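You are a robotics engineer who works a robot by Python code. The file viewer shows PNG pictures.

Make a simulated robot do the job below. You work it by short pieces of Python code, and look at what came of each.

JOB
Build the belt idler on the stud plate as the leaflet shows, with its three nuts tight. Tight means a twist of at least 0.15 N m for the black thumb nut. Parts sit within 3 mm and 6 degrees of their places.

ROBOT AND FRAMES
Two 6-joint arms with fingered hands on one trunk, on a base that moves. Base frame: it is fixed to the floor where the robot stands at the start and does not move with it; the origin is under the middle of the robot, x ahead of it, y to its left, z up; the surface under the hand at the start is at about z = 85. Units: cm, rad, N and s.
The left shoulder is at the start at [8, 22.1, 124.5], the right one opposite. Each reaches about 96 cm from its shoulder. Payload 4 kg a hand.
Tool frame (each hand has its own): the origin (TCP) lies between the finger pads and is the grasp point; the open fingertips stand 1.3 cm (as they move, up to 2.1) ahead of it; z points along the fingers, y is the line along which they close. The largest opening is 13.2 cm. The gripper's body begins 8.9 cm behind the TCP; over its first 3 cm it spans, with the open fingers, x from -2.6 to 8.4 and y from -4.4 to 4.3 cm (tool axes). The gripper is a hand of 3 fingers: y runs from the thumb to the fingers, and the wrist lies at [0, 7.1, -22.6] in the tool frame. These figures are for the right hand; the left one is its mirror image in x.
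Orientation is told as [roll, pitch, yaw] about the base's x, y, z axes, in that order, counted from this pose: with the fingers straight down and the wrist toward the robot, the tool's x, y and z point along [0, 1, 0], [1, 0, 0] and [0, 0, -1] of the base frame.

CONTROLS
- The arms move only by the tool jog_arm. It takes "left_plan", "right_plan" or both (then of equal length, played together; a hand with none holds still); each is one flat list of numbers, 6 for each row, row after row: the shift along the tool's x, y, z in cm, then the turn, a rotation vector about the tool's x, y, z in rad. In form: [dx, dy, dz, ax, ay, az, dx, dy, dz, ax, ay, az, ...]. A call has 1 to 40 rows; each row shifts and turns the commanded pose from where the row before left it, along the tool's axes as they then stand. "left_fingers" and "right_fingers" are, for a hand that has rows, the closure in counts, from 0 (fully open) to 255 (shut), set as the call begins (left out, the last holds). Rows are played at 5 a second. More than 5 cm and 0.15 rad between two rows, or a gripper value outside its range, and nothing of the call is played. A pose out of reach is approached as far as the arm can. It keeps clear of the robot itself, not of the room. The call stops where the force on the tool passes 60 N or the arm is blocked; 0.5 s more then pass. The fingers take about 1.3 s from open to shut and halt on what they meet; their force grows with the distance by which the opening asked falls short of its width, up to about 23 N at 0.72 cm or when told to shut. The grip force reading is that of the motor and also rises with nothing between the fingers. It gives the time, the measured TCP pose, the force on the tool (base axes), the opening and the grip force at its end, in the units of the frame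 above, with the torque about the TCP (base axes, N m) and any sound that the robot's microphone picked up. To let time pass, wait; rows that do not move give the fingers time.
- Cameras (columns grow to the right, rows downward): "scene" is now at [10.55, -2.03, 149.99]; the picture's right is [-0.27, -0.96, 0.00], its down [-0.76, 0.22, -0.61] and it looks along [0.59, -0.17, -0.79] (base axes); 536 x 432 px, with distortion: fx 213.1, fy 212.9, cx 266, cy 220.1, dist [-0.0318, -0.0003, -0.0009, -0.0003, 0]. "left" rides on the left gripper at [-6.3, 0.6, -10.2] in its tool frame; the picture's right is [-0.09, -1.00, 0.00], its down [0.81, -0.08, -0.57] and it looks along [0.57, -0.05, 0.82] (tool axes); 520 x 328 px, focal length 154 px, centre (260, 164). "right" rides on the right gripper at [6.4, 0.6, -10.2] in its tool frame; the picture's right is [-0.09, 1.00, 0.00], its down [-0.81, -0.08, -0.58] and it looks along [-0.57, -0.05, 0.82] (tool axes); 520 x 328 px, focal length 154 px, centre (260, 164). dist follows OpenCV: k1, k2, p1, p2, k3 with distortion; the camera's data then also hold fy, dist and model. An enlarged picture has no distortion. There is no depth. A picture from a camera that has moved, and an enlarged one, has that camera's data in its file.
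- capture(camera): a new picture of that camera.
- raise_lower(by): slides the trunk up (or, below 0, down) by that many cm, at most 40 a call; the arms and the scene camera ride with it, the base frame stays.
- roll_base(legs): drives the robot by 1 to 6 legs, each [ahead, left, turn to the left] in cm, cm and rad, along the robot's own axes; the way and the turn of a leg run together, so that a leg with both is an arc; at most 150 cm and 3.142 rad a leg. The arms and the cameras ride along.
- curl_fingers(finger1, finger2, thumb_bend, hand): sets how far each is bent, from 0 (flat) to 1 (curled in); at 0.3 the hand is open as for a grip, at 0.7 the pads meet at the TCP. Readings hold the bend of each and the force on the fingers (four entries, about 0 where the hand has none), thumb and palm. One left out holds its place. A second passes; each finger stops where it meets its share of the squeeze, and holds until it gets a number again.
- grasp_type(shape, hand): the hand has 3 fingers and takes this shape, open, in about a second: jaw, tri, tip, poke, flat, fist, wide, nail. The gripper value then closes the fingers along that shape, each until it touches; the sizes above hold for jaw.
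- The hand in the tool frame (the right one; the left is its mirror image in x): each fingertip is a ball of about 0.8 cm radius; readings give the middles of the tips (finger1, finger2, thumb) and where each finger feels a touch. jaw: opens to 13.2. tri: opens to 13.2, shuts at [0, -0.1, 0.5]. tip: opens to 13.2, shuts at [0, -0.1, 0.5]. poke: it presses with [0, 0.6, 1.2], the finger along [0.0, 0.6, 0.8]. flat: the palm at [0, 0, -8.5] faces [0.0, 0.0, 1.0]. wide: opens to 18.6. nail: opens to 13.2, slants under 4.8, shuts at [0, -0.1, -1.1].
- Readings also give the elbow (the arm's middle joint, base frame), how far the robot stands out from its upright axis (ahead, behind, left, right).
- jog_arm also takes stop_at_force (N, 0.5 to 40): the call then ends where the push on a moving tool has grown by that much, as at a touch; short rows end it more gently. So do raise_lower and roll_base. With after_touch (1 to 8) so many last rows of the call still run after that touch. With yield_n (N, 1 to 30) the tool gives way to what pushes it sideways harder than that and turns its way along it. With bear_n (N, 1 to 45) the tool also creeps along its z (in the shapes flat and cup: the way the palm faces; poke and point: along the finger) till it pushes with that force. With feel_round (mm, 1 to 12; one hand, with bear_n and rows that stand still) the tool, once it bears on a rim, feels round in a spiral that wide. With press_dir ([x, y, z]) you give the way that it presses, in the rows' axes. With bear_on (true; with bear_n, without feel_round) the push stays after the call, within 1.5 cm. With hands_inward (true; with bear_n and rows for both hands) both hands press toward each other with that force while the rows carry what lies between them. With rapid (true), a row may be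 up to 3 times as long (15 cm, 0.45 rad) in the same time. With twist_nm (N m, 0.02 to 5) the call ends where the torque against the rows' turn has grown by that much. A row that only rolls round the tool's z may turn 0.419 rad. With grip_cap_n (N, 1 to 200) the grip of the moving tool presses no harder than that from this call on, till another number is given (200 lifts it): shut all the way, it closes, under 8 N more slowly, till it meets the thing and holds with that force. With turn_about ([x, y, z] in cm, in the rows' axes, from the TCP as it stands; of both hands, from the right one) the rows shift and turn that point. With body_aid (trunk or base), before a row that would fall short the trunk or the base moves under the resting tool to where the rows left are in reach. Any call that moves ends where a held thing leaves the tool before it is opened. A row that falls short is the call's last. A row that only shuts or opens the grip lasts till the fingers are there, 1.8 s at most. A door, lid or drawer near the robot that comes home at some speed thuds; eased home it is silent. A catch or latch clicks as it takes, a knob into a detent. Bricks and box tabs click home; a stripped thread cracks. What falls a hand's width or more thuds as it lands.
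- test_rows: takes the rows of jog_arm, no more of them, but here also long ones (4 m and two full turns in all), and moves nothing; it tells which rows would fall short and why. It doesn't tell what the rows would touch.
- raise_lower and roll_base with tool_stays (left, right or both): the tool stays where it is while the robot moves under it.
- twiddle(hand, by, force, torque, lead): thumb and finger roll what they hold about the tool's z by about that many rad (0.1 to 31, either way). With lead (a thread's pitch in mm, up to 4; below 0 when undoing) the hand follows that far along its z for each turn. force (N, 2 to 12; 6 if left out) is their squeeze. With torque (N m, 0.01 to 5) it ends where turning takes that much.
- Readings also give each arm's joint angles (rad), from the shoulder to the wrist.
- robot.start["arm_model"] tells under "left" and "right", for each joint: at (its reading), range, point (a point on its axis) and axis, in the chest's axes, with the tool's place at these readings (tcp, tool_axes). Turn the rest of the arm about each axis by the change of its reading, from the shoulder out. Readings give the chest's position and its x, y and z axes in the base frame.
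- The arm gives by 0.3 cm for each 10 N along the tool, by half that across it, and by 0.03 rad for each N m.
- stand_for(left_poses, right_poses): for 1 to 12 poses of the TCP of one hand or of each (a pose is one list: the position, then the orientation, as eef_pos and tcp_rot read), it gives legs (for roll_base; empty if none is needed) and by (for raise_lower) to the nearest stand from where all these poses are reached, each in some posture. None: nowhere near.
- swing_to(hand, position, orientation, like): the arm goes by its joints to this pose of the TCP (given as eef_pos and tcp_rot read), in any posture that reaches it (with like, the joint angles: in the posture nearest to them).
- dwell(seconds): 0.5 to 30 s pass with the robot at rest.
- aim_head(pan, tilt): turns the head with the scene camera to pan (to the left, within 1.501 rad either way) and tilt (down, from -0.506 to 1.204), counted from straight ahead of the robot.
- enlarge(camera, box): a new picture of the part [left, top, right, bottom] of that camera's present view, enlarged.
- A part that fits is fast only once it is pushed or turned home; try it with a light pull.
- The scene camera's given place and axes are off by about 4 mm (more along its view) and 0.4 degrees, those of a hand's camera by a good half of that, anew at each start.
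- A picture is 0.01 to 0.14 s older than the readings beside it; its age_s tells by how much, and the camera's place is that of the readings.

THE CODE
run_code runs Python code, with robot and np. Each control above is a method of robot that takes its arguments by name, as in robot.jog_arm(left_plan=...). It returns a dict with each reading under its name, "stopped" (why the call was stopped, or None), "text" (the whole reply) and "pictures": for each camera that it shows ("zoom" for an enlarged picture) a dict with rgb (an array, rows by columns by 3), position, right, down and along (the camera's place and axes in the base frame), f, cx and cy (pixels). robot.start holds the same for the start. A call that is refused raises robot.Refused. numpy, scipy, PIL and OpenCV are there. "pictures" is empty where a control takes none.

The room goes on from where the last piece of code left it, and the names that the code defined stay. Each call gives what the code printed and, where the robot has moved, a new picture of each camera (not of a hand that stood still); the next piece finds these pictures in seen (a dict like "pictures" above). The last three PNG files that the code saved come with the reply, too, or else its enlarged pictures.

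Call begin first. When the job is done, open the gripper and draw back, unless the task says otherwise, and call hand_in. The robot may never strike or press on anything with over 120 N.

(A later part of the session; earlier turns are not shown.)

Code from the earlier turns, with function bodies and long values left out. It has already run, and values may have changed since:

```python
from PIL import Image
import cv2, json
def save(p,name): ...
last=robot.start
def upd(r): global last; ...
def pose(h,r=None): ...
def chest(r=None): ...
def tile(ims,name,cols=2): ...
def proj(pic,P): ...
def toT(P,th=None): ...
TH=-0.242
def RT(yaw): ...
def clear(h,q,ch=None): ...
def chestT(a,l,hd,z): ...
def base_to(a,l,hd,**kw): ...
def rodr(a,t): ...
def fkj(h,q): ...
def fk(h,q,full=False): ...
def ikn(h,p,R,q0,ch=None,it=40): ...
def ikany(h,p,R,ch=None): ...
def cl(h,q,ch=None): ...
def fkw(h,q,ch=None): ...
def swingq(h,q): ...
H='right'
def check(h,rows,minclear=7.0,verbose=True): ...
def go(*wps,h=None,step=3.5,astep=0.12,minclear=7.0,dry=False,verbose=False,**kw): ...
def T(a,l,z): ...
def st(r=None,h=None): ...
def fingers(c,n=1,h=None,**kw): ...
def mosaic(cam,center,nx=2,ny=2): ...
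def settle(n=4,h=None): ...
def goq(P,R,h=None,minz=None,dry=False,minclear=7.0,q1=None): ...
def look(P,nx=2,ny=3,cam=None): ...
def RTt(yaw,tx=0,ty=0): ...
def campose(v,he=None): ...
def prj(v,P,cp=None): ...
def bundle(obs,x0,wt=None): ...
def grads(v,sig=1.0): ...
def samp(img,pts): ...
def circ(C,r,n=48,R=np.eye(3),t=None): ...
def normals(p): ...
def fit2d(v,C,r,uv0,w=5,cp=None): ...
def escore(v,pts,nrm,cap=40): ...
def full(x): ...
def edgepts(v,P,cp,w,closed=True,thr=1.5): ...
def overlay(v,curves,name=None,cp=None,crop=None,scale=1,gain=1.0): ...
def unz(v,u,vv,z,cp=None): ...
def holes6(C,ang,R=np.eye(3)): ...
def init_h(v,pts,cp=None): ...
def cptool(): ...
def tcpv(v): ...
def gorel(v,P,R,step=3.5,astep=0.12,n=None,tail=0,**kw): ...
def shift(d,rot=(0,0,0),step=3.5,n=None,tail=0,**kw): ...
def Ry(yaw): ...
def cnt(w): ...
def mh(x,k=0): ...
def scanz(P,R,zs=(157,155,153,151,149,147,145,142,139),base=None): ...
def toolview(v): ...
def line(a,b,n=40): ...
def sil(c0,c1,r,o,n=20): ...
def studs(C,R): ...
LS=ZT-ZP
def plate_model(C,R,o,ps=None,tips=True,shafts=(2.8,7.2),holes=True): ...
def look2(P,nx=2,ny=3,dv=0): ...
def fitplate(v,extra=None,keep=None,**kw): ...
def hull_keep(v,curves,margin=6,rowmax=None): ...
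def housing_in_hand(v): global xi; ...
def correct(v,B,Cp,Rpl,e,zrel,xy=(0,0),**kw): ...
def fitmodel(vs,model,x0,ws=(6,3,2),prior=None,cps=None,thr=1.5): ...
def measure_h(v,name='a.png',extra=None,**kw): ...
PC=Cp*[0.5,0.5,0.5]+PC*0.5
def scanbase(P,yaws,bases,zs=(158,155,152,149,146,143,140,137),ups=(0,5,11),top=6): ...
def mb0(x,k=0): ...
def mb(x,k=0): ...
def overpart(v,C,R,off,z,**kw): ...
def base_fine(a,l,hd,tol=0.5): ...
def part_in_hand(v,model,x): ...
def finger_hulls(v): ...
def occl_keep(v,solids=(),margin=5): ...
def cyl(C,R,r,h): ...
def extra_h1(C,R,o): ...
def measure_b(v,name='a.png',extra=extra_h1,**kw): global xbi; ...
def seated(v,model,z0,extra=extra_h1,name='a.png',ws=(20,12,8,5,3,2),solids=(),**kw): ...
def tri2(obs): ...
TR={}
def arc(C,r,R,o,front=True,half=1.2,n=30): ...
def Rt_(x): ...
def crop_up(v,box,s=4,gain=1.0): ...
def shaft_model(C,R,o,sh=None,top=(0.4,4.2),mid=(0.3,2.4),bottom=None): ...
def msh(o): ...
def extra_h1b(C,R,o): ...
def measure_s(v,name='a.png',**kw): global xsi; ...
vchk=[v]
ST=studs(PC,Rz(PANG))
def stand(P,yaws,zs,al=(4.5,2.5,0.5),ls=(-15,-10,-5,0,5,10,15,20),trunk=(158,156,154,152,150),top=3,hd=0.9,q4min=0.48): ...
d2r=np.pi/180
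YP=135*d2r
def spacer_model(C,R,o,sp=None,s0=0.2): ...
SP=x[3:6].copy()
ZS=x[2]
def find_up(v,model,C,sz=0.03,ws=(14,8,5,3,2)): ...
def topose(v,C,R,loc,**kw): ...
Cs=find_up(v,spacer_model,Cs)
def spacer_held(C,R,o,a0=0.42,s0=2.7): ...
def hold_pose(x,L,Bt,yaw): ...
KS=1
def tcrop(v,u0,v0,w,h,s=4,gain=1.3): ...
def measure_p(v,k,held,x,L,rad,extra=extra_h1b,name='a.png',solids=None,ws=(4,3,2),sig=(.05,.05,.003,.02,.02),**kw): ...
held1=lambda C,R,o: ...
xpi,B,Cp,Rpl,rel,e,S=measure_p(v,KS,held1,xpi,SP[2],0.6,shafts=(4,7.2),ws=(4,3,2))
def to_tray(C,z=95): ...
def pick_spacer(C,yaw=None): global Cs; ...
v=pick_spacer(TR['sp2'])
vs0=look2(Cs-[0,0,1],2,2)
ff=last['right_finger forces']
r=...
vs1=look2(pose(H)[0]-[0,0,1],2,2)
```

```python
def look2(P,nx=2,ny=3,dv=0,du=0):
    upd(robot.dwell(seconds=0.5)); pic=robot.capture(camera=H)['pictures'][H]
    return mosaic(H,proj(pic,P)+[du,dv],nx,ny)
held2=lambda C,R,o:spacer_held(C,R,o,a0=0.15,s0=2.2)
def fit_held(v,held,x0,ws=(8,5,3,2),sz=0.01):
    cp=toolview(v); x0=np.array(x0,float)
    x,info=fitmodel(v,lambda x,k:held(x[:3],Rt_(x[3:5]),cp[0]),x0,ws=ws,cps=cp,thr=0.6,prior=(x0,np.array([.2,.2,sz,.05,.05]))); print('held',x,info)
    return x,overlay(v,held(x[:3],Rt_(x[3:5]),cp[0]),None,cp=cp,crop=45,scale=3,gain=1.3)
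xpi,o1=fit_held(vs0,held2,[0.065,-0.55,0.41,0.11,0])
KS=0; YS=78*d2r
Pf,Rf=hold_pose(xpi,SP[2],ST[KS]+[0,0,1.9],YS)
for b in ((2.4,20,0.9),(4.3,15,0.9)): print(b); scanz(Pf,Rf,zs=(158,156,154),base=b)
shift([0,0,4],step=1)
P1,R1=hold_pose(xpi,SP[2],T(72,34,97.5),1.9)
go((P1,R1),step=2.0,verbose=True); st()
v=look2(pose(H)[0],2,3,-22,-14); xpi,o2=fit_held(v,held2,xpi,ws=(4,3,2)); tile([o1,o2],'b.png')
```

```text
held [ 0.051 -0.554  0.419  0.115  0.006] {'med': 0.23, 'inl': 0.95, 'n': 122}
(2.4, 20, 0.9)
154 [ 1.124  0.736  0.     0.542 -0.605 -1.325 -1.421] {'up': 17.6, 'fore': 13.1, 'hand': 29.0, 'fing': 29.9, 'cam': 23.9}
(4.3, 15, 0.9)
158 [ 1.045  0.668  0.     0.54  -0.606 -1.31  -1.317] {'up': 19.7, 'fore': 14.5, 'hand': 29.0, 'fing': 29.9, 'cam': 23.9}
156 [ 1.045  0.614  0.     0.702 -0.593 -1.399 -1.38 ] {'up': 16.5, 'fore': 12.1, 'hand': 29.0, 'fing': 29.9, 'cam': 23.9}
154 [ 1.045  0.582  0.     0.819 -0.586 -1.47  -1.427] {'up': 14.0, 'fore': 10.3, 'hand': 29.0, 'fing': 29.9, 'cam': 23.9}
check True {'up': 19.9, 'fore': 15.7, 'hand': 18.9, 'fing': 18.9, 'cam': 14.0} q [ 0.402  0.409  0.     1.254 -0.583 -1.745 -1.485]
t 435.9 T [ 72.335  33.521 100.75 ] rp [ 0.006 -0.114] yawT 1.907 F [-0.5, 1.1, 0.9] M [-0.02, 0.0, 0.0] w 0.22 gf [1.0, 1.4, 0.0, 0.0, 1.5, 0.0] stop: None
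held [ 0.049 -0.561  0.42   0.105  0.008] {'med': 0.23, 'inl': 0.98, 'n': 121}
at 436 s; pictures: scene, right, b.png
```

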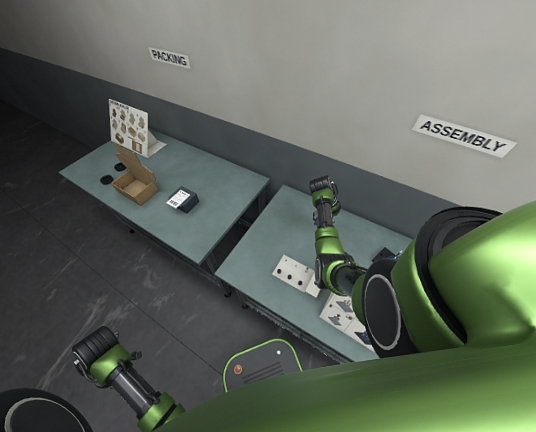

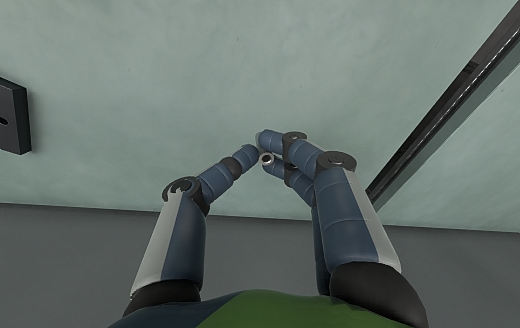

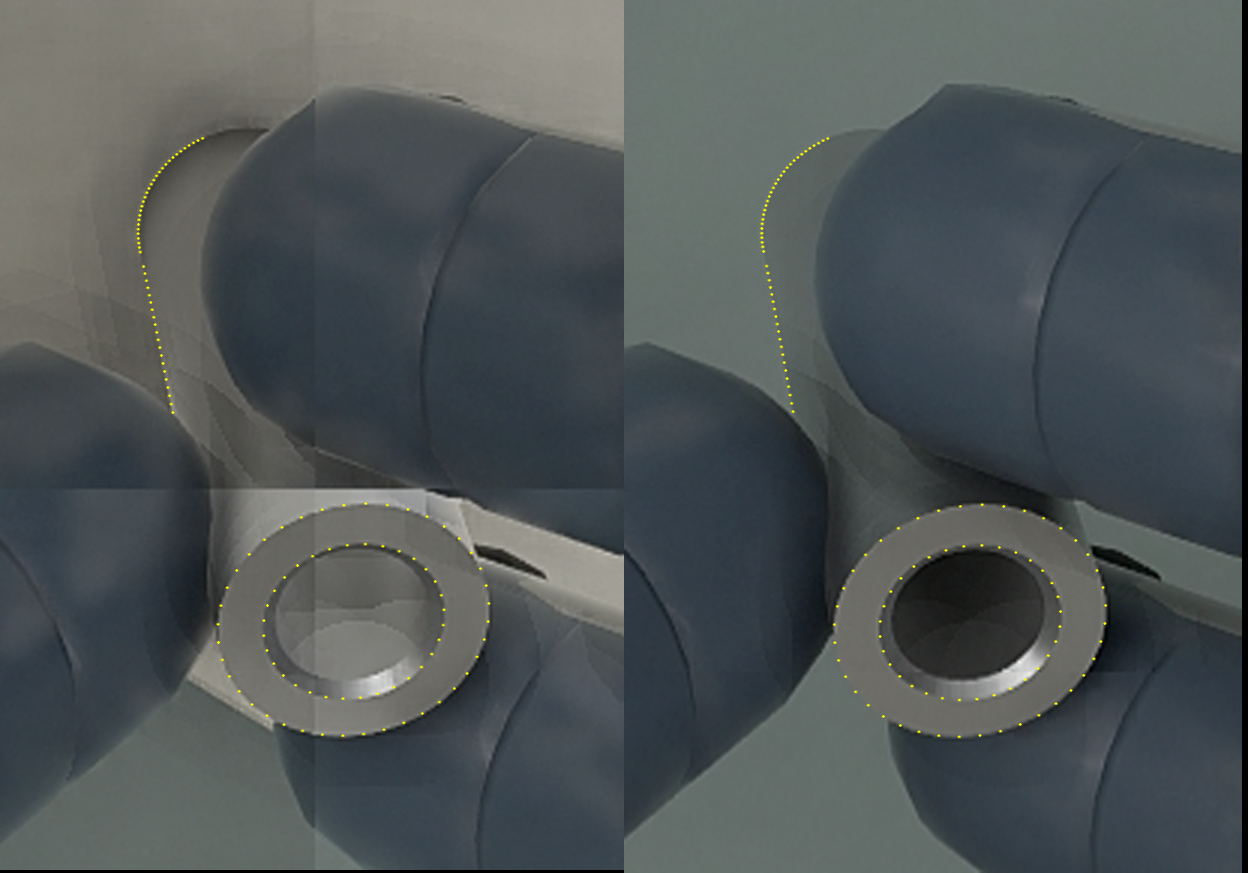

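```python
r=upd(robot.raise_lower(by=-3.8)); YS=73*d2r
P1,R1=hold_pose(xpi,SP[2],T(78,15,99),1.6); P2,R2=hold_pose(xpi,SP[2],ST[KS]+[0,0,LS+3.0],YS); P3,R3=hold_pose(xpi,SP[2],ST[KS]+[0,0,LS+1.0],YS)
go((P1,R1),(P2,R2),step=2.0,verbose=True); go((P3,R3),step=0.5,stop_at_force=2.5); st()
def meas():
    global v,xpi,B,Cp,Rpl,rel,e,S
    v=look2(pose(H)[0],2,3,-22,-14); xpi,B,Cp,Rpl,rel,e,S=measure_p(v,KS,held2,xpi,SP[2],0.6,shafts=(6.2,7.2),ws=(4,3,2))
def feed(tol=0.1,hover=0.25,depth=1.0,f=2):
    meas()
    r=correct(v,B,Cp,Rpl,e*0.5,LS+hover+0.05,xy=S[:2],step=0.2,stop_at_force=f); meas()
    for k in range(3):
        if np.hypot(*rel[:2])<tol: break
        r=correct(v,B,Cp,Rpl,e*0,LS+hover,xy=S[:2]+rel[:2]*0.15,n=3,tail=1); meas()
    if np.hypot(*rel[:2])<tol+0.02:
        r=correct(v,B,Cp,Rpl,e*0,LS-depth,xy=S[:2]+rel[:2]*0.3,step=0.08,stop_at_force=f); st(); meas()
feed()
```

```text
check True {'up': 14.1, 'fore': 9.0, 'hand': 22.5, 'fing': 22.5, 'cam': 16.2} q [ 1.123  0.645  0.     1.01  -0.596 -1.687 -1.561]
t 444.4 T [ 81.696  -5.029 100.38 ] rp [ 0.008 -0.106] yawT 1.278 F [0.4, 0.5, 0.0] M [0.01, 0.02, 0.01] w 0.22 gf [1.1, 1.3, 0.0, 0.1, 1.5, 0.1] stop: None
hand [ 0.043 -0.569  0.421  0.102  0.006] {'med': 0.23, 'inl': 0.98, 'n': 121} plate [ 0.067 -0.053  0.014 -0.001 -0.002  0.001] {'med': 0.29, 'inl': 0.86, 'n': 621}
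foot from stud axis [-0.103 -0.039 10.157] tilt [-0.003  0.004  0.   ] | shaft in tool [ 2.764 -1.247]
hand [ 0.044 -0.57   0.421  0.102  0.007] {'med': 0.2, 'inl': 0.99, 'n': 120} plate [ 0.068 -0.041 -0.045 -0.001 -0.002  0.   ] {'med': 0.3, 'inl': 0.89, 'n': 596}
foot from stud axis [-0.05  -0.187  9.406] tilt [-0.002  0.004  0.   ] | shaft in tool [ 2.619 -1.122]
hand [ 0.043 -0.57   0.421  0.102  0.007] {'med': 0.02, 'inl': 0.99, 'n': 120} plate [ 0.035 -0.029 -0.005 -0.002 -0.002  0.   ] {'med': 0.43, 'inl': 0.87, 'n': 609}
foot from stud axis [0.043 0.047 9.246] tilt [-0.002  0.004  0.   ] | shaft in tool [ 2.848 -1.002]
t 451.1 T [81.781 -4.956 98.4  ] rp [ 0.008 -0.105] yawT 1.277 F [0.3, -0.4, -0.4] M [0.0, -0.03, -0.02] w 0.22 gf [1.2, 1.2, 0.0, 0.1, 1.6, 0.0] stop: None
hand [ 0.013 -0.584  0.421  0.12  -0.029] {'med': 0.22, 'inl': 0.99, 'n': 103} plate [ 0.065  0.055  0.056 -0.002 -0.001  0.001] {'med': 0.45, 'inl': 0.85, 'n': 558}
foot from stud axis [ 0.018 -0.004  8.146] tilt [-0.037 -0.017  0.   ] | shaft in tool [ 2.921 -0.971]
at 452 s; pictures: scene, right, left, a.png
```

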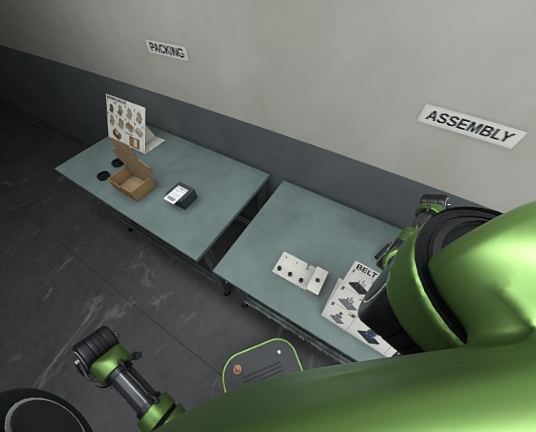

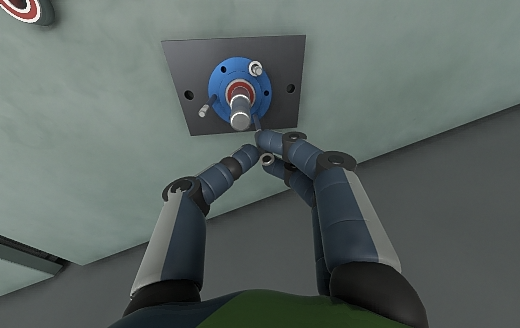

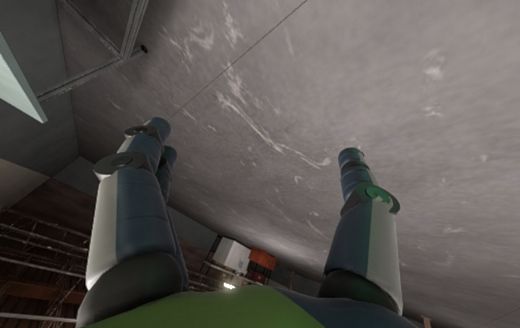

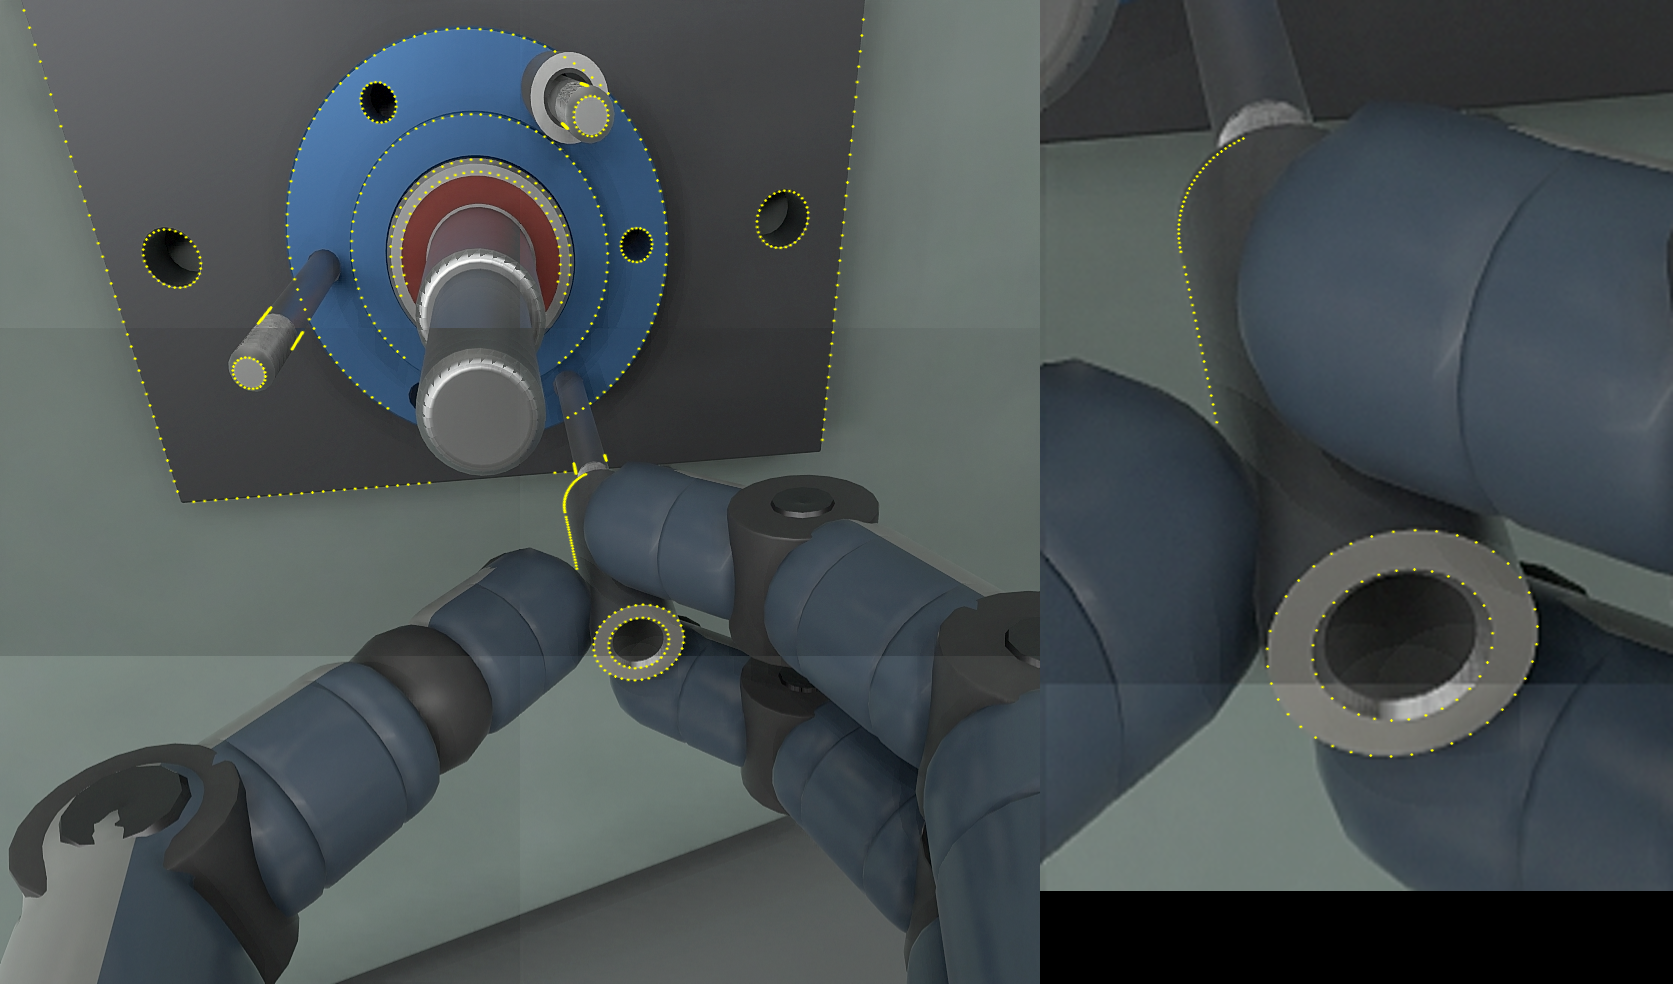

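```python
def slide_down(zend=2.15):
    off=np.array([rel[0]+e[1]*3.1,rel[1]-e[0]*3.1,0]); d=-Rpl@off*0.8
    r=shift(d+[0,0,-1.5],step=0.15,stop_at_force=2.5); st()
    if not r['stopped']:
        r=shift([0,0,-(rel[2]-1.5-zend)],step=0.2,stop_at_force=2.5); st(); print(r.get('right_touch'))
    return r
r=slide_down()
v=look2(pose(H)[0],2,3,-10); save(v,'b.png')
if not r['stopped']:
    r=fingers(cnt(2.4)); r=shift([0,0,9.5],step=0.6,stop_at_force=3); st()
    v=look2(PC+[0,0,5],2,3); vchk.append(v); save(v,'a.png')
```

```text
t 454.2 T [81.53  -5.111 96.73 ] rp [ 0.008 -0.105] yawT 1.277 F [0.3, 0.7, -0.6] M [0.02, -0.03, -0.01] w 0.22 gf [1.1, 1.4, 0.0, 0.0, 1.4, 0.0] stop: None
t 459.2 T [81.637 -5.125 92.29 ] rp [ 0.008 -0.105] yawT 1.277 F [0.5, 0.1, 0.1] M [0.01, 0.0, 0.01] w 0.22 gf [1.2, 1.5, 0.0, 0.1, 1.5, 0.0] stop: None
[[0.49, 0.59, 0.5], [-0.61, 0.58, 0.52], [-0.02, -0.07, 0.38]]
t 465.1 T [ 81.528  -5.183 101.72 ] rp [ 0.008 -0.105] yawT 1.277 F [0.9, 0.6, -0.1] M [-0.03, 0.04, 0.01] w 2.61 gf [0.1, 0.0, 0.0, 0.1, 0.0, 0.0] stop: None
at 466 s; pictures: scene, right, b.png, a.png
```

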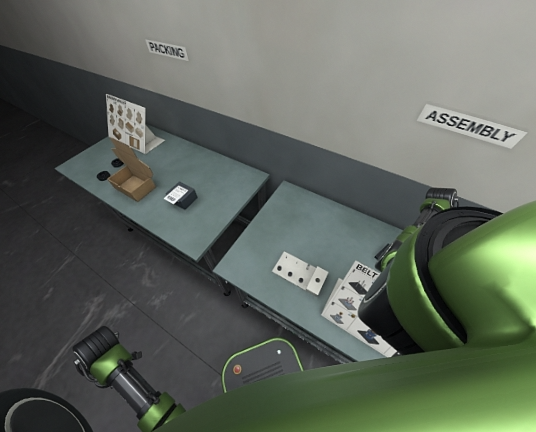

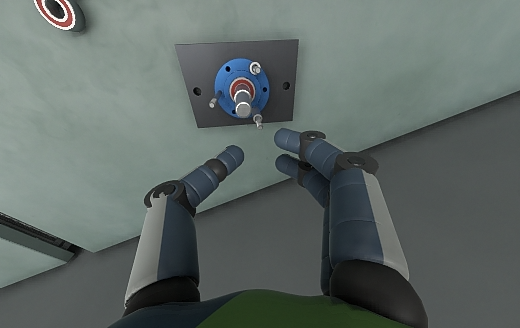

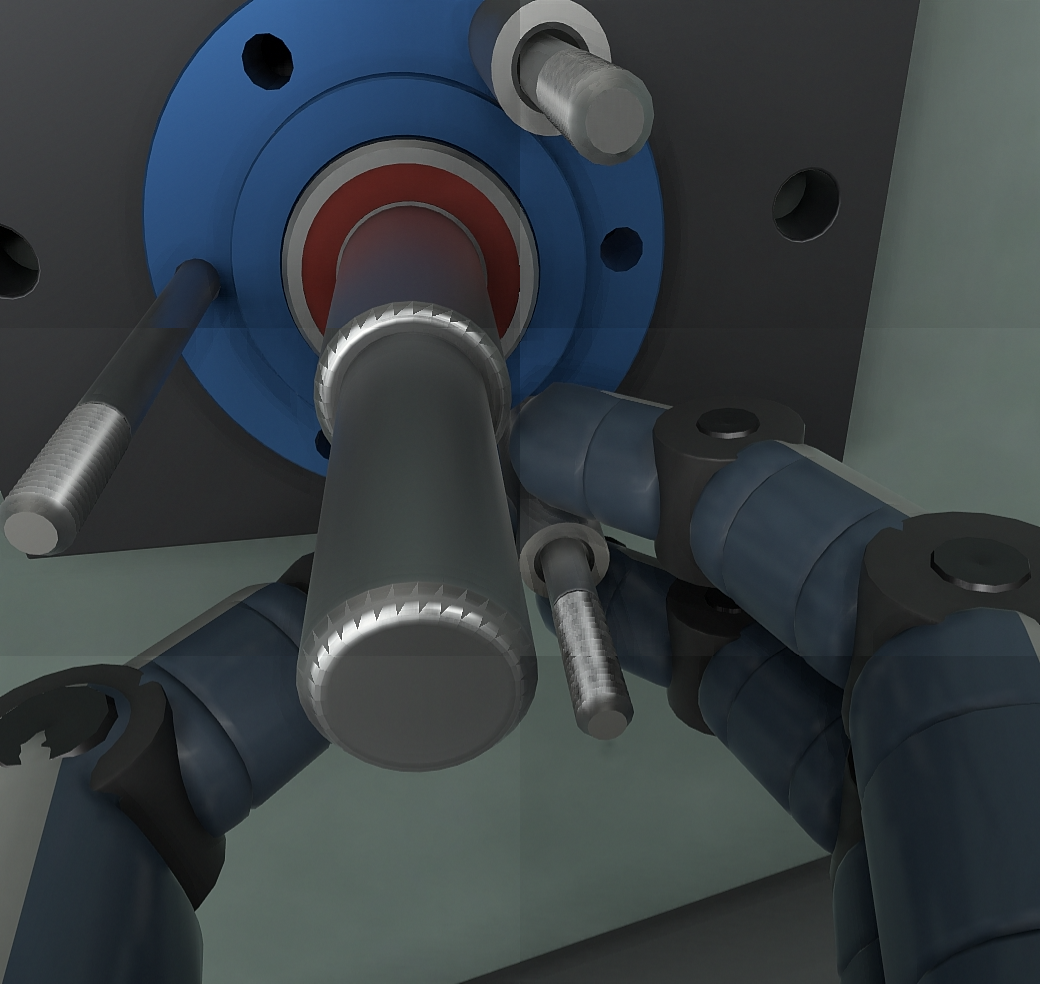

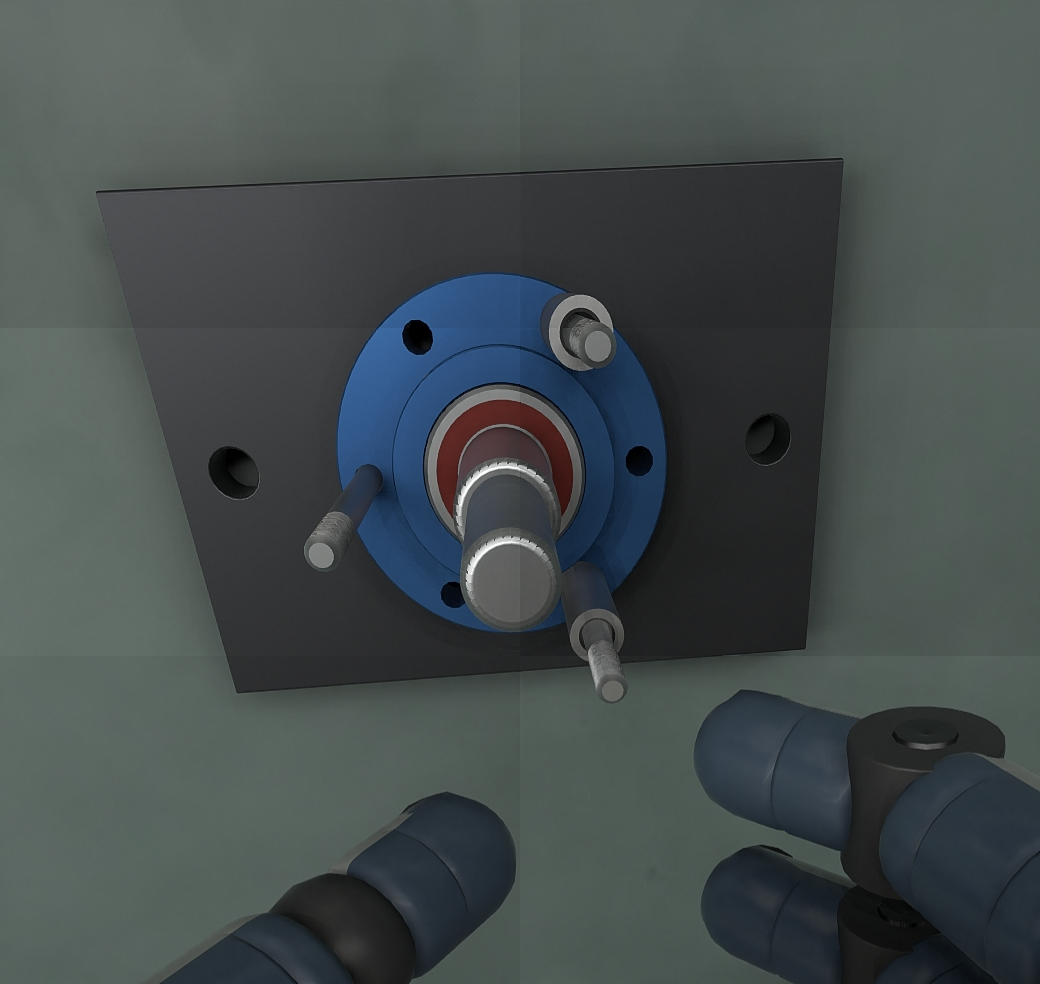

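```python
r=upd(robot.raise_lower(by=3.8))
go((T(79,6,104),RT(1.6)),(T(70,36,102),RT(2.0)),(T(53.5,31,97),RT(YP)),([TR['sp3'][0],TR['sp3'][1],95],RT(YP)),verbose=True,right_fingers=cnt(3.0))
v=pick_spacer(TR['sp3']); st()
def grip_spacer():
    r=fingers(255,grip_cap_n=2.5)
    for k in range(4):
        r=upd(robot.dwell(seconds=1.5)); ff=r['right_finger forces']
        if min(ff[0],ff[1],ff[4])>0.8: break
    print(r['right_gripper_width'],r['right_finger forces'],r['right_fingertips'],r.get('right_touch'))
    return min(ff[0],ff[1],ff[4])>0.8
p,R=tcpv(v); zt=(R.T@(Cs-p))[2]
ok=grip_spacer()
vs0=look2(Cs-[0,0,1],2,2,0,-14); xpi,o1=fit_held(vs0,held2,[0.065,-0.55,-zt,0.11,0])
if ok: r=shift([0,0,3.0],step=0.2,stop_at_force=3); st()
vs1=look2(pose(H)[0]-[0,0,1],2,2,0,-14); xpi,o2=fit_held(vs1,held2,xpi,ws=(5,3,2)); tile([o1,o2],'b.png')
```

```text
check True {'up': 16.8, 'fore': 10.9, 'hand': 14.3, 'fing': 14.3, 'cam': 9.5} q [ 0.147 -0.151  0.     1.77  -0.699 -1.587 -1.627]
found [53.628 29.585 89.835] {'med': 0.24, 'inl': 0.97, 'n': 154} in tool [-0.097 -0.257  4.898]
found [53.554 29.491 89.938] {'med': 0.22, 'inl': 0.97, 'n': 151} in tool [0.087 0.671 1.507]
found [53.499 29.574 89.838] {'med': 0.2, 'inl': 0.96, 'n': 157} in tool [ 0.183  0.551 -0.575]
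found [53.52  29.59  89.736] {'med': 0.25, 'inl': 0.94, 'n': 157} in tool [ 0.056  0.486 -0.408]
t 478.3 T [54.003 29.254 89.38 ] rp [-0.003 -0.105] yawT 2.356 F [-1.0, 0.2, -0.1] M [-0.02, 0.01, 0.0] w 3.13 gf [0.0, 0.1, 0.1, 0.1, 0.1, 0.1] stop: None
0.0 [1.5, 1.5, 0.0, 0.1, 2.7, 0.1] [[1.19, 0.87, 0.54], [-1.2, 0.82, 0.48], [-0.03, -0.84, 0.46]] [[0.51, 0.55, 0.56], [-0.55, 0.63, 0.54], [-0.01, -0.04, 0.46]]
held [ 0.067 -0.584  0.408  0.114 -0.002] {'med': 0.2, 'inl': 0.88, 'n': 118}
t 485.8 T [53.923 29.368 92.6  ] rp [-0.003 -0.105] yawT 2.356 F [0.4, -0.5, -0.6] M [0.05, 0.02, 0.02] w 0.0 gf [1.6, 1.5, 0.0, 0.0, 2.4, 0.1] stop: None
held [ 0.069 -0.594  0.408  0.113 -0.002] {'med': 0.21, 'inl': 0.97, 'n': 116}
at 486 s; pictures: scene, right, left, b.png
```

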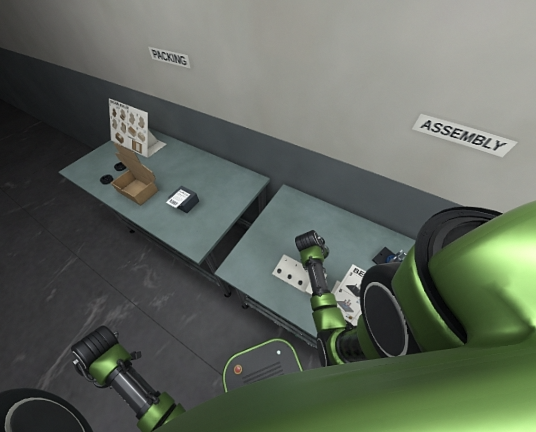

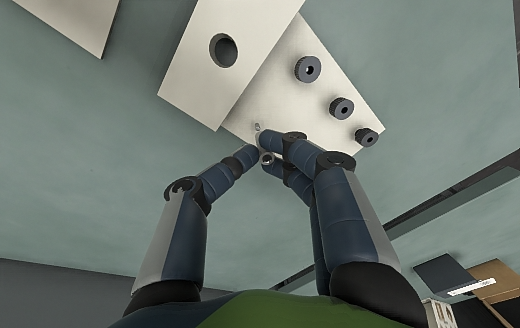

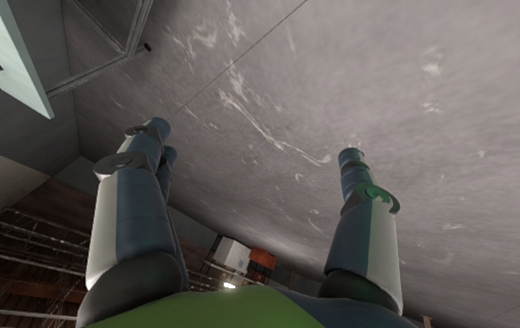

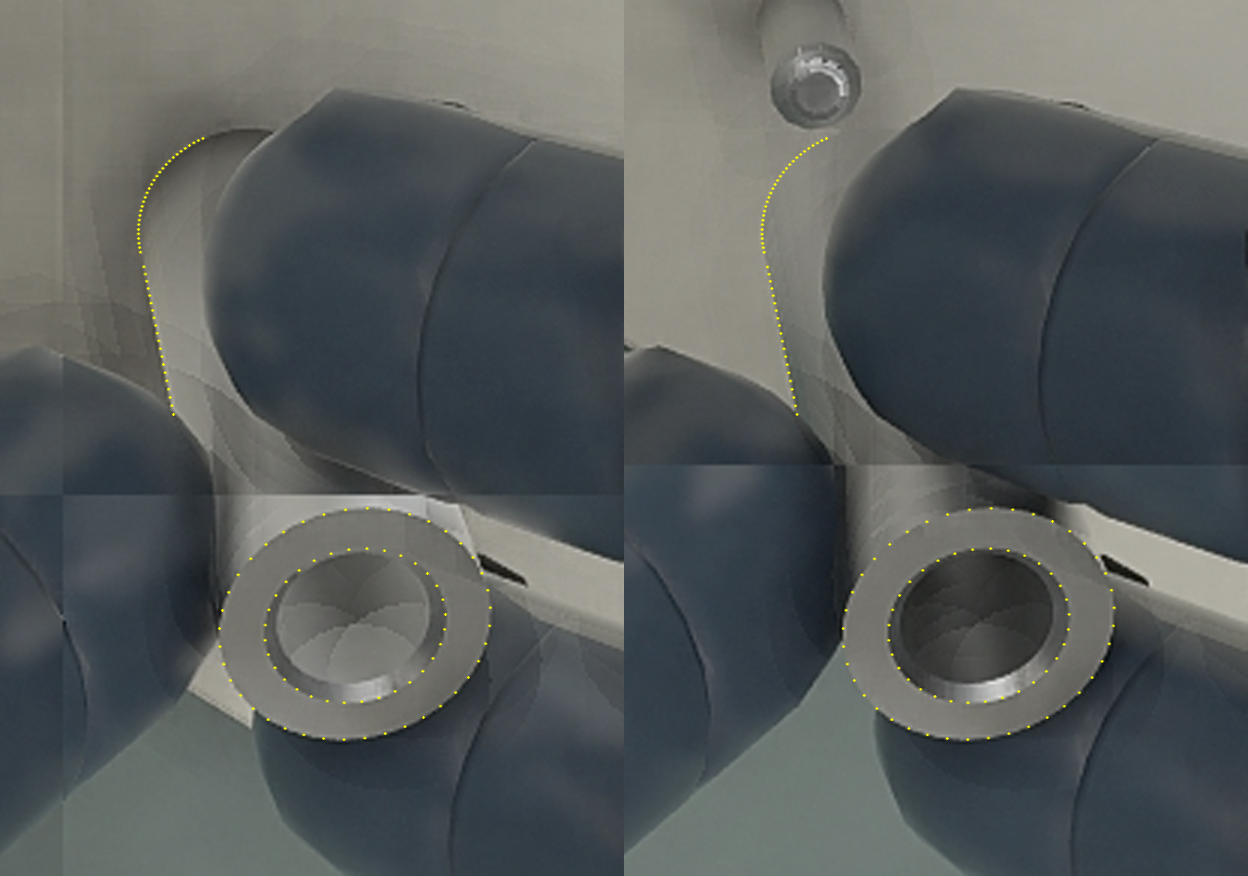

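```python
KS=2; YS=-52*d2r
shift([0,0,3.5],step=1)
def flip_path(x,L,y0,y1,a,l,z,n=6): return [hold_pose(x,L,T(a,l,z),y) for y in np.linspace(y0,y1,n)]
good=None
for a_,z_ in ((74,91),(73,90),(75,92),(72,89),(76,93)):
    wps=[hold_pose(xpi,SP[2],T(62,34,93),2.1)]+flip_path(xpi,SP[2],1.7,-1.0,a_,34,z_)+[hold_pose(xpi,SP[2],T(76,30,99.5),-1.2)]
    try:
        go(*wps,dry=True); good=wps; print('ok',a_,z_); break
    except RuntimeError: pass
Pf,Rf=hold_pose(xpi,SP[2],ST[KS]+[0,0,1.9],YS); Ph,Rh_=hold_pose(xpi,SP[2],ST[KS]+[0,0,LS+3.2],YS)
for b in ((2.5,-15,0.9),(2.5,-22,0.9)): print(b); scanz(Pf,Rf,zs=(158,156,154),base=b); scanz(Ph,Rh_,zs=(158,156,154),base=b)
if good: go(*good,step=2.0); st()
```

```text
check True {'up': 17.5, 'fore': 12.2, 'hand': 15.3, 'fing': 15.3, 'cam': 10.2} q [ 0.643  0.465  0.     1.234  0.59  -1.743  1.548]
ok 74 91
(2.5, -15, 0.9)
158 [ 0.697  0.645  0.     0.581  0.516 -1.522  1.007] {'up': 19.3, 'fore': 13.3, 'hand': 25.1, 'fing': 25.3, 'cam': 24.5}
156 [ 0.697  0.597  0.     0.731  0.516 -1.61   1.058] {'up': 16.4, 'fore': 11.0, 'hand': 25.1, 'fing': 25.3, 'cam': 24.5}
154 [ 0.697  0.567  0.     0.844  0.519 -1.682  1.099] {'up': 14.1, 'fore': 9.1, 'hand': 25.1, 'fing': 25.3, 'cam': 24.5}
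158 [ 0.697  0.527  0.     1.098  0.542 -1.868  1.21 ] {'up': 17.4, 'fore': 13.9, 'hand': 23.5, 'fing': 23.5, 'cam': 23.6}
156 [ 0.697  0.525  0.     1.159  0.552 -1.918  1.242] {'up': 15.5, 'fore': 12.7, 'hand': 23.5, 'fing': 23.5, 'cam': 23.6}
154 [ 0.697  0.528  0.     1.214  0.564 -1.966  1.274] {'up': 13.7, 'fore': 11.5, 'hand': 23.5, 'fing': 23.5, 'cam': 23.6}
(2.5, -22, 0.9)
156 [ 0.579  0.706  0.     0.533  0.548 -1.476  1.11 ] {'up': 18.8, 'fore': 13.4, 'hand': 25.1, 'fing': 25.3, 'cam': 24.5}
154 [ 0.579  0.654  0.     0.691  0.545 -1.567  1.165] {'up': 15.6, 'fore': 11.0, 'hand': 25.1, 'fing': 25.3, 'cam': 24.5}
158 [ 0.579  0.592  0.     0.989  0.557 -1.769  1.289] {'up': 18.4, 'fore': 15.1, 'hand': 23.5, 'fing': 23.5, 'cam': 23.6}
156 [ 0.579  0.587  0.     1.056  0.565 -1.821  1.323] {'up': 16.4, 'fore': 13.8, 'hand': 23.5, 'fing': 23.5, 'cam': 23.6}
154 [ 0.579  0.587  0.     1.115  0.574 -1.87   1.356] {'up': 14.5, 'fore': 12.7, 'hand': 23.5, 'fing': 23.5, 'cam': 23.6}
t 497.5 T [ 75.678  30.618 102.91 ] rp [-0.006 -0.112] yawT -1.200 F [-0.2, 0.1, -0.7] M [-0.02, -0.02, -0.04] w 0.0 gf [1.7, 1.8, 0.0, 0.0, 2.1, 0.0] stop: None
at 498 s; pictures: scene, right
```

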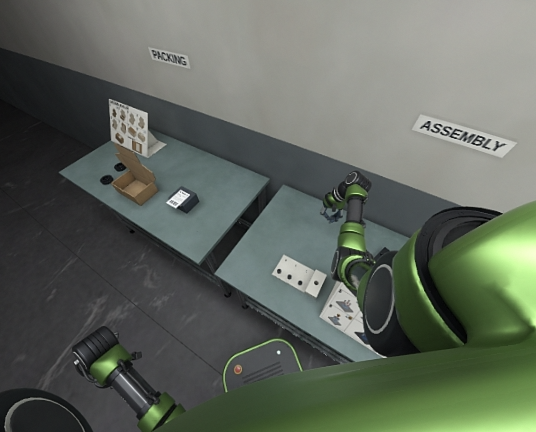

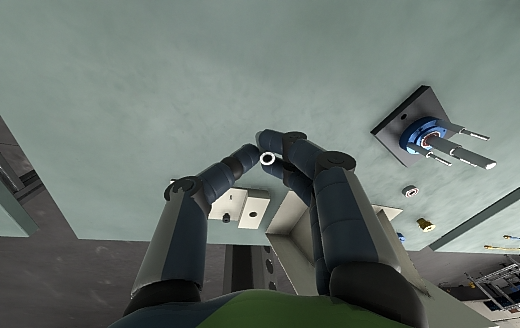

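```python
def drive_check(a,l,hd,minclear=8.0):
    x,y,h=last['robot x, y, heading']; P=toT([x,y,0]); z=chest()[0][2]; worst={}
    for s in np.linspace(0,1,15):
        ch=chestT(P[0]+(a-P[0])*s,P[1]+(l-P[1])*s,h-TH+(hd-h+TH)*s,z)
        for k,c in clear(H,last[H+'_joint angles'],ch).items(): worst[k]=min(worst.get(k,99),round(float(c),1))
    print('drive clearance',worst)
    if min(worst['fore'],worst['hand'],worst['up']-2)<minclear: raise RuntimeError('drive too close')
def drive(a,l,hd=0.9):
    drive_check(a,l,hd); base_to(min(a,2.0)-0.3,l,hd); base_fine(a,l,hd)
drive(2.5,-15)
P2,R2=hold_pose(xpi,SP[2],ST[KS]+[0,0,LS+3.2],YS); P3,R3=hold_pose(xpi,SP[2],ST[KS]+[0,0,LS+1.0],YS)
go((P2,R2),step=1.5,verbose=True); go((P3,R3),step=0.5,stop_at_force=2.5); st()
feed()
```

```text
drive clearance {'up': 16.8, 'fore': 12.2, 'hand': 21.3, 'fing': 21.3, 'cam': 21.5}
base [  0.86 -15.67] 0.907 None
base [  2.613 -15.3  ] 0.901 None
check True {'up': 16.7, 'fore': 12.8, 'hand': 22.7, 'fing': 22.7, 'cam': 22.9} q [ 0.704  0.519  0.     1.122  0.544 -1.881  1.215]
t 504.6 T [ 77.295  -7.691 100.25 ] rp [ 0.002 -0.119] yawT -0.909 F [0.1, -0.6, 0.6] M [0.0, -0.02, 0.02] w 0.0 gf [1.7, 1.7, 0.0, 0.0, 2.1, 0.1] stop: None
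hand [ 0.078 -0.638  0.408  0.117  0.   ] {'med': 0.21, 'inl': 1.0, 'n': 121} plate [-0.071 -0.108  0.004 -0.     0.001 -0.   ] {'med': 0.42, 'inl': 0.74, 'n': 574}
foot from stud axis [ 0.134  0.175 10.115] tilt [0.004 0.002 0.   ] | shaft in tool [ 2.731 -1.58 ]
hand [ 0.077 -0.637  0.408  0.117 -0.   ] {'med': 0.23, 'inl': 1.0, 'n': 121} plate [-0.055 -0.012  0.008 -0.001  0.001 -0.   ] {'med': 0.47, 'inl': 0.76, 'n': 562}
foot from stud axis [-0.005  0.064  9.385] tilt [0.003 0.002 0.   ] | shaft in tool [ 2.676 -1.329]
t 510.4 T [77.152 -7.695 98.32 ] rp [ 0.004 -0.119] yawT -0.911 F [-0.3, -0.2, 0.1] M [-0.01, 0.0, -0.01] w 0.0 gf [1.7, 1.7, 0.1, 0.0, 2.1, 0.0] stop: None
hand [ 0.055 -0.643  0.409  0.121 -0.031] {'med': 0.23, 'inl': 0.99, 'n': 122} plate [-0.136 -0.078  0.115 -0.001  0.001  0.001] {'med': 0.53, 'inl': 0.78, 'n': 503}
foot from stud axis [-0.037 -0.009  7.98 ] tilt [0.016 0.03  0.   ] | shaft in tool [ 2.788 -1.098]
at 511 s; pictures: scene, right, left, a.png
```

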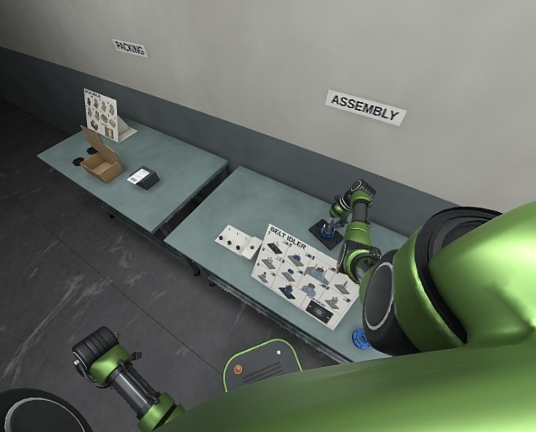

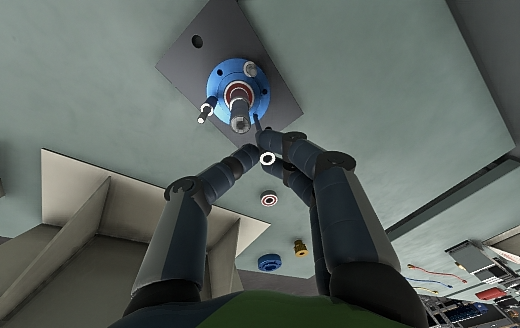

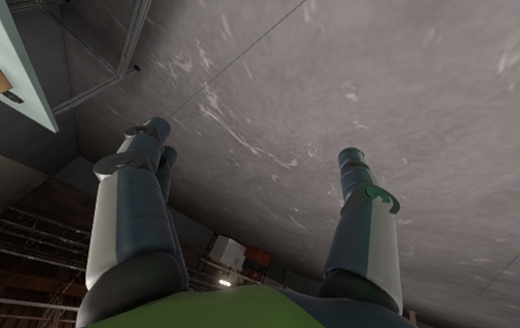

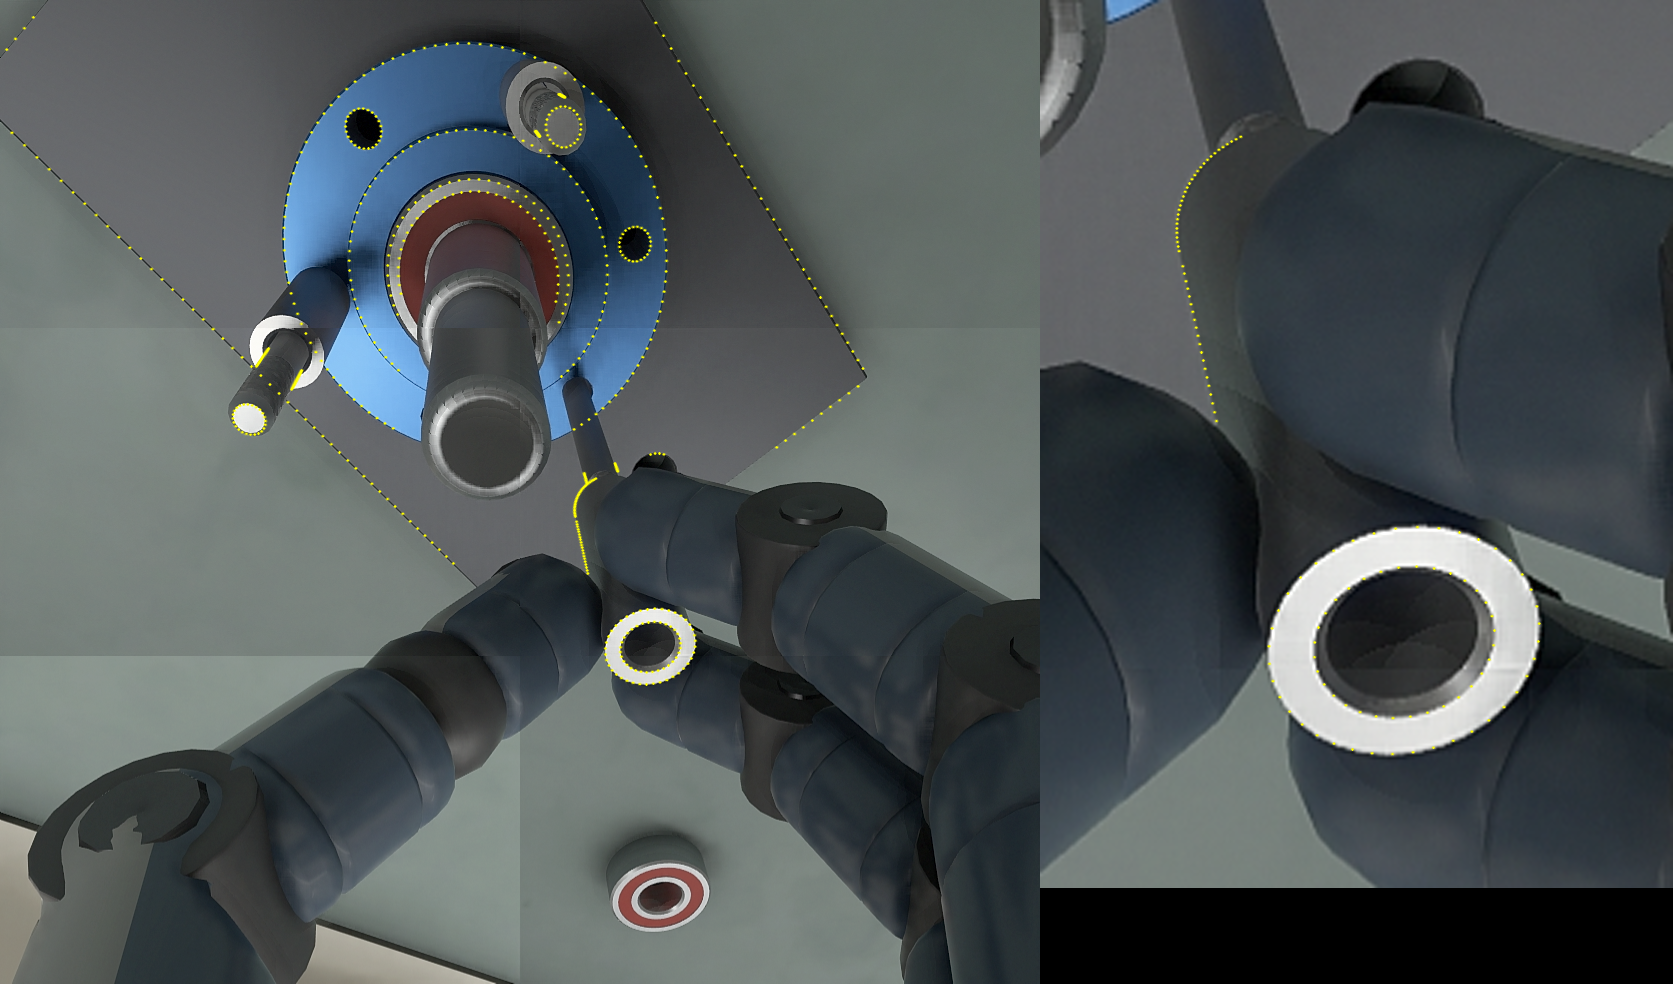

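```python
r=slide_down()
if not r['stopped']:
    r=fingers(cnt(2.4)); r=shift([0,0,9.5],step=0.6,stop_at_force=3); st()
    go((T(78,-7,102),RT(-1.2)),right_fingers=0)
    v=look2(PC+[0,0,5],2,3); vchk.append(v)
    go((T(86,-7,102),RT(-1.6)),(T(86,-7,99),RTt(-1.6,0,-0.2)),verbose=True)
    v=look2(PC+[0,0,5],2,2); vchk.append(v); save(v,'a.png')
    pic=robot.capture(camera='scene')['pictures']['scene']; vsc=mosaic('scene',proj(pic,PC+[0,0,5]),1,1); Image.fromarray(cv2.resize(vsc['rgb'][100:330,150:390],None,fx=3,fy=3,interpolation=cv2.INTER_CUBIC)).save('b.png')
```

```text
t 513.6 T [77.402 -7.582 96.75 ] rp [ 0.004 -0.119] yawT -0.911 F [-1.3, -0.2, 0.1] M [0.0, 0.01, -0.03] w 0.0 gf [1.4, 2.1, 0.0, 0.1, 2.4, 0.1] stop: None
t 518.4 T [77.327 -7.734 92.47 ] rp [ 0.004 -0.119] yawT -0.909 F [-0.6, 2.1, 0.1] M [-0.01, 0.02, 0.0] w 0.0 gf [1.9, 1.6, 0.1, 0.0, 3.3, 0.0] stop: None
[[0.56, 0.53, 0.48], [-0.63, 0.52, 0.52], [0.01, -0.17, 0.42]]
t 523.7 T [ 77.375  -7.805 101.63 ] rp [ 0.004 -0.119] yawT -0.909 F [-0.2, 0.2, 0.1] M [0.0, 0.01, 0.01] w 2.5 gf [0.0, 0.2, 0.0, 0.1, 0.0, 0.0] stop: None
row 4 IK fails [ 0.774  0.907  0.     0.344  0.73  -1.3    1.548] [ 86.   -7.  100.5]
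check False {'up': 17.5, 'fore': 14.8, 'hand': 27.1, 'fing': 27.1, 'cam': 27.2} q [ 0.774  0.907  0.     0.344  0.73  -1.3    1.548]
Traceback (most recent call last):
  File "code88", line 7, in <module>
    go((T(86,-7,102),RT(-1.6)),(T(86,-7,99),RTt(-1.6,0,-0.2)),verbose=True)
    ~~^^^^^^^^^^^^^^^^^^^^^^^^^^^^^^^^^^^^^^^^^^^^^^^^^^^^^^^^^^^^^^^^^^^^^
  File "code16", line 21, in go
    if not check(h,rows,minclear,verbose or dry): raise RuntimeError('path check failed')
                                                  ^^^^^^^^^^^^^^^^^^^^^^^^^^^^^^^^^^^^^^^
RuntimeError: path check failed
at 525 s; pictures: scene, right, 1018_zoom.png, 1019_zoom.png, 1020_zoom.png
```

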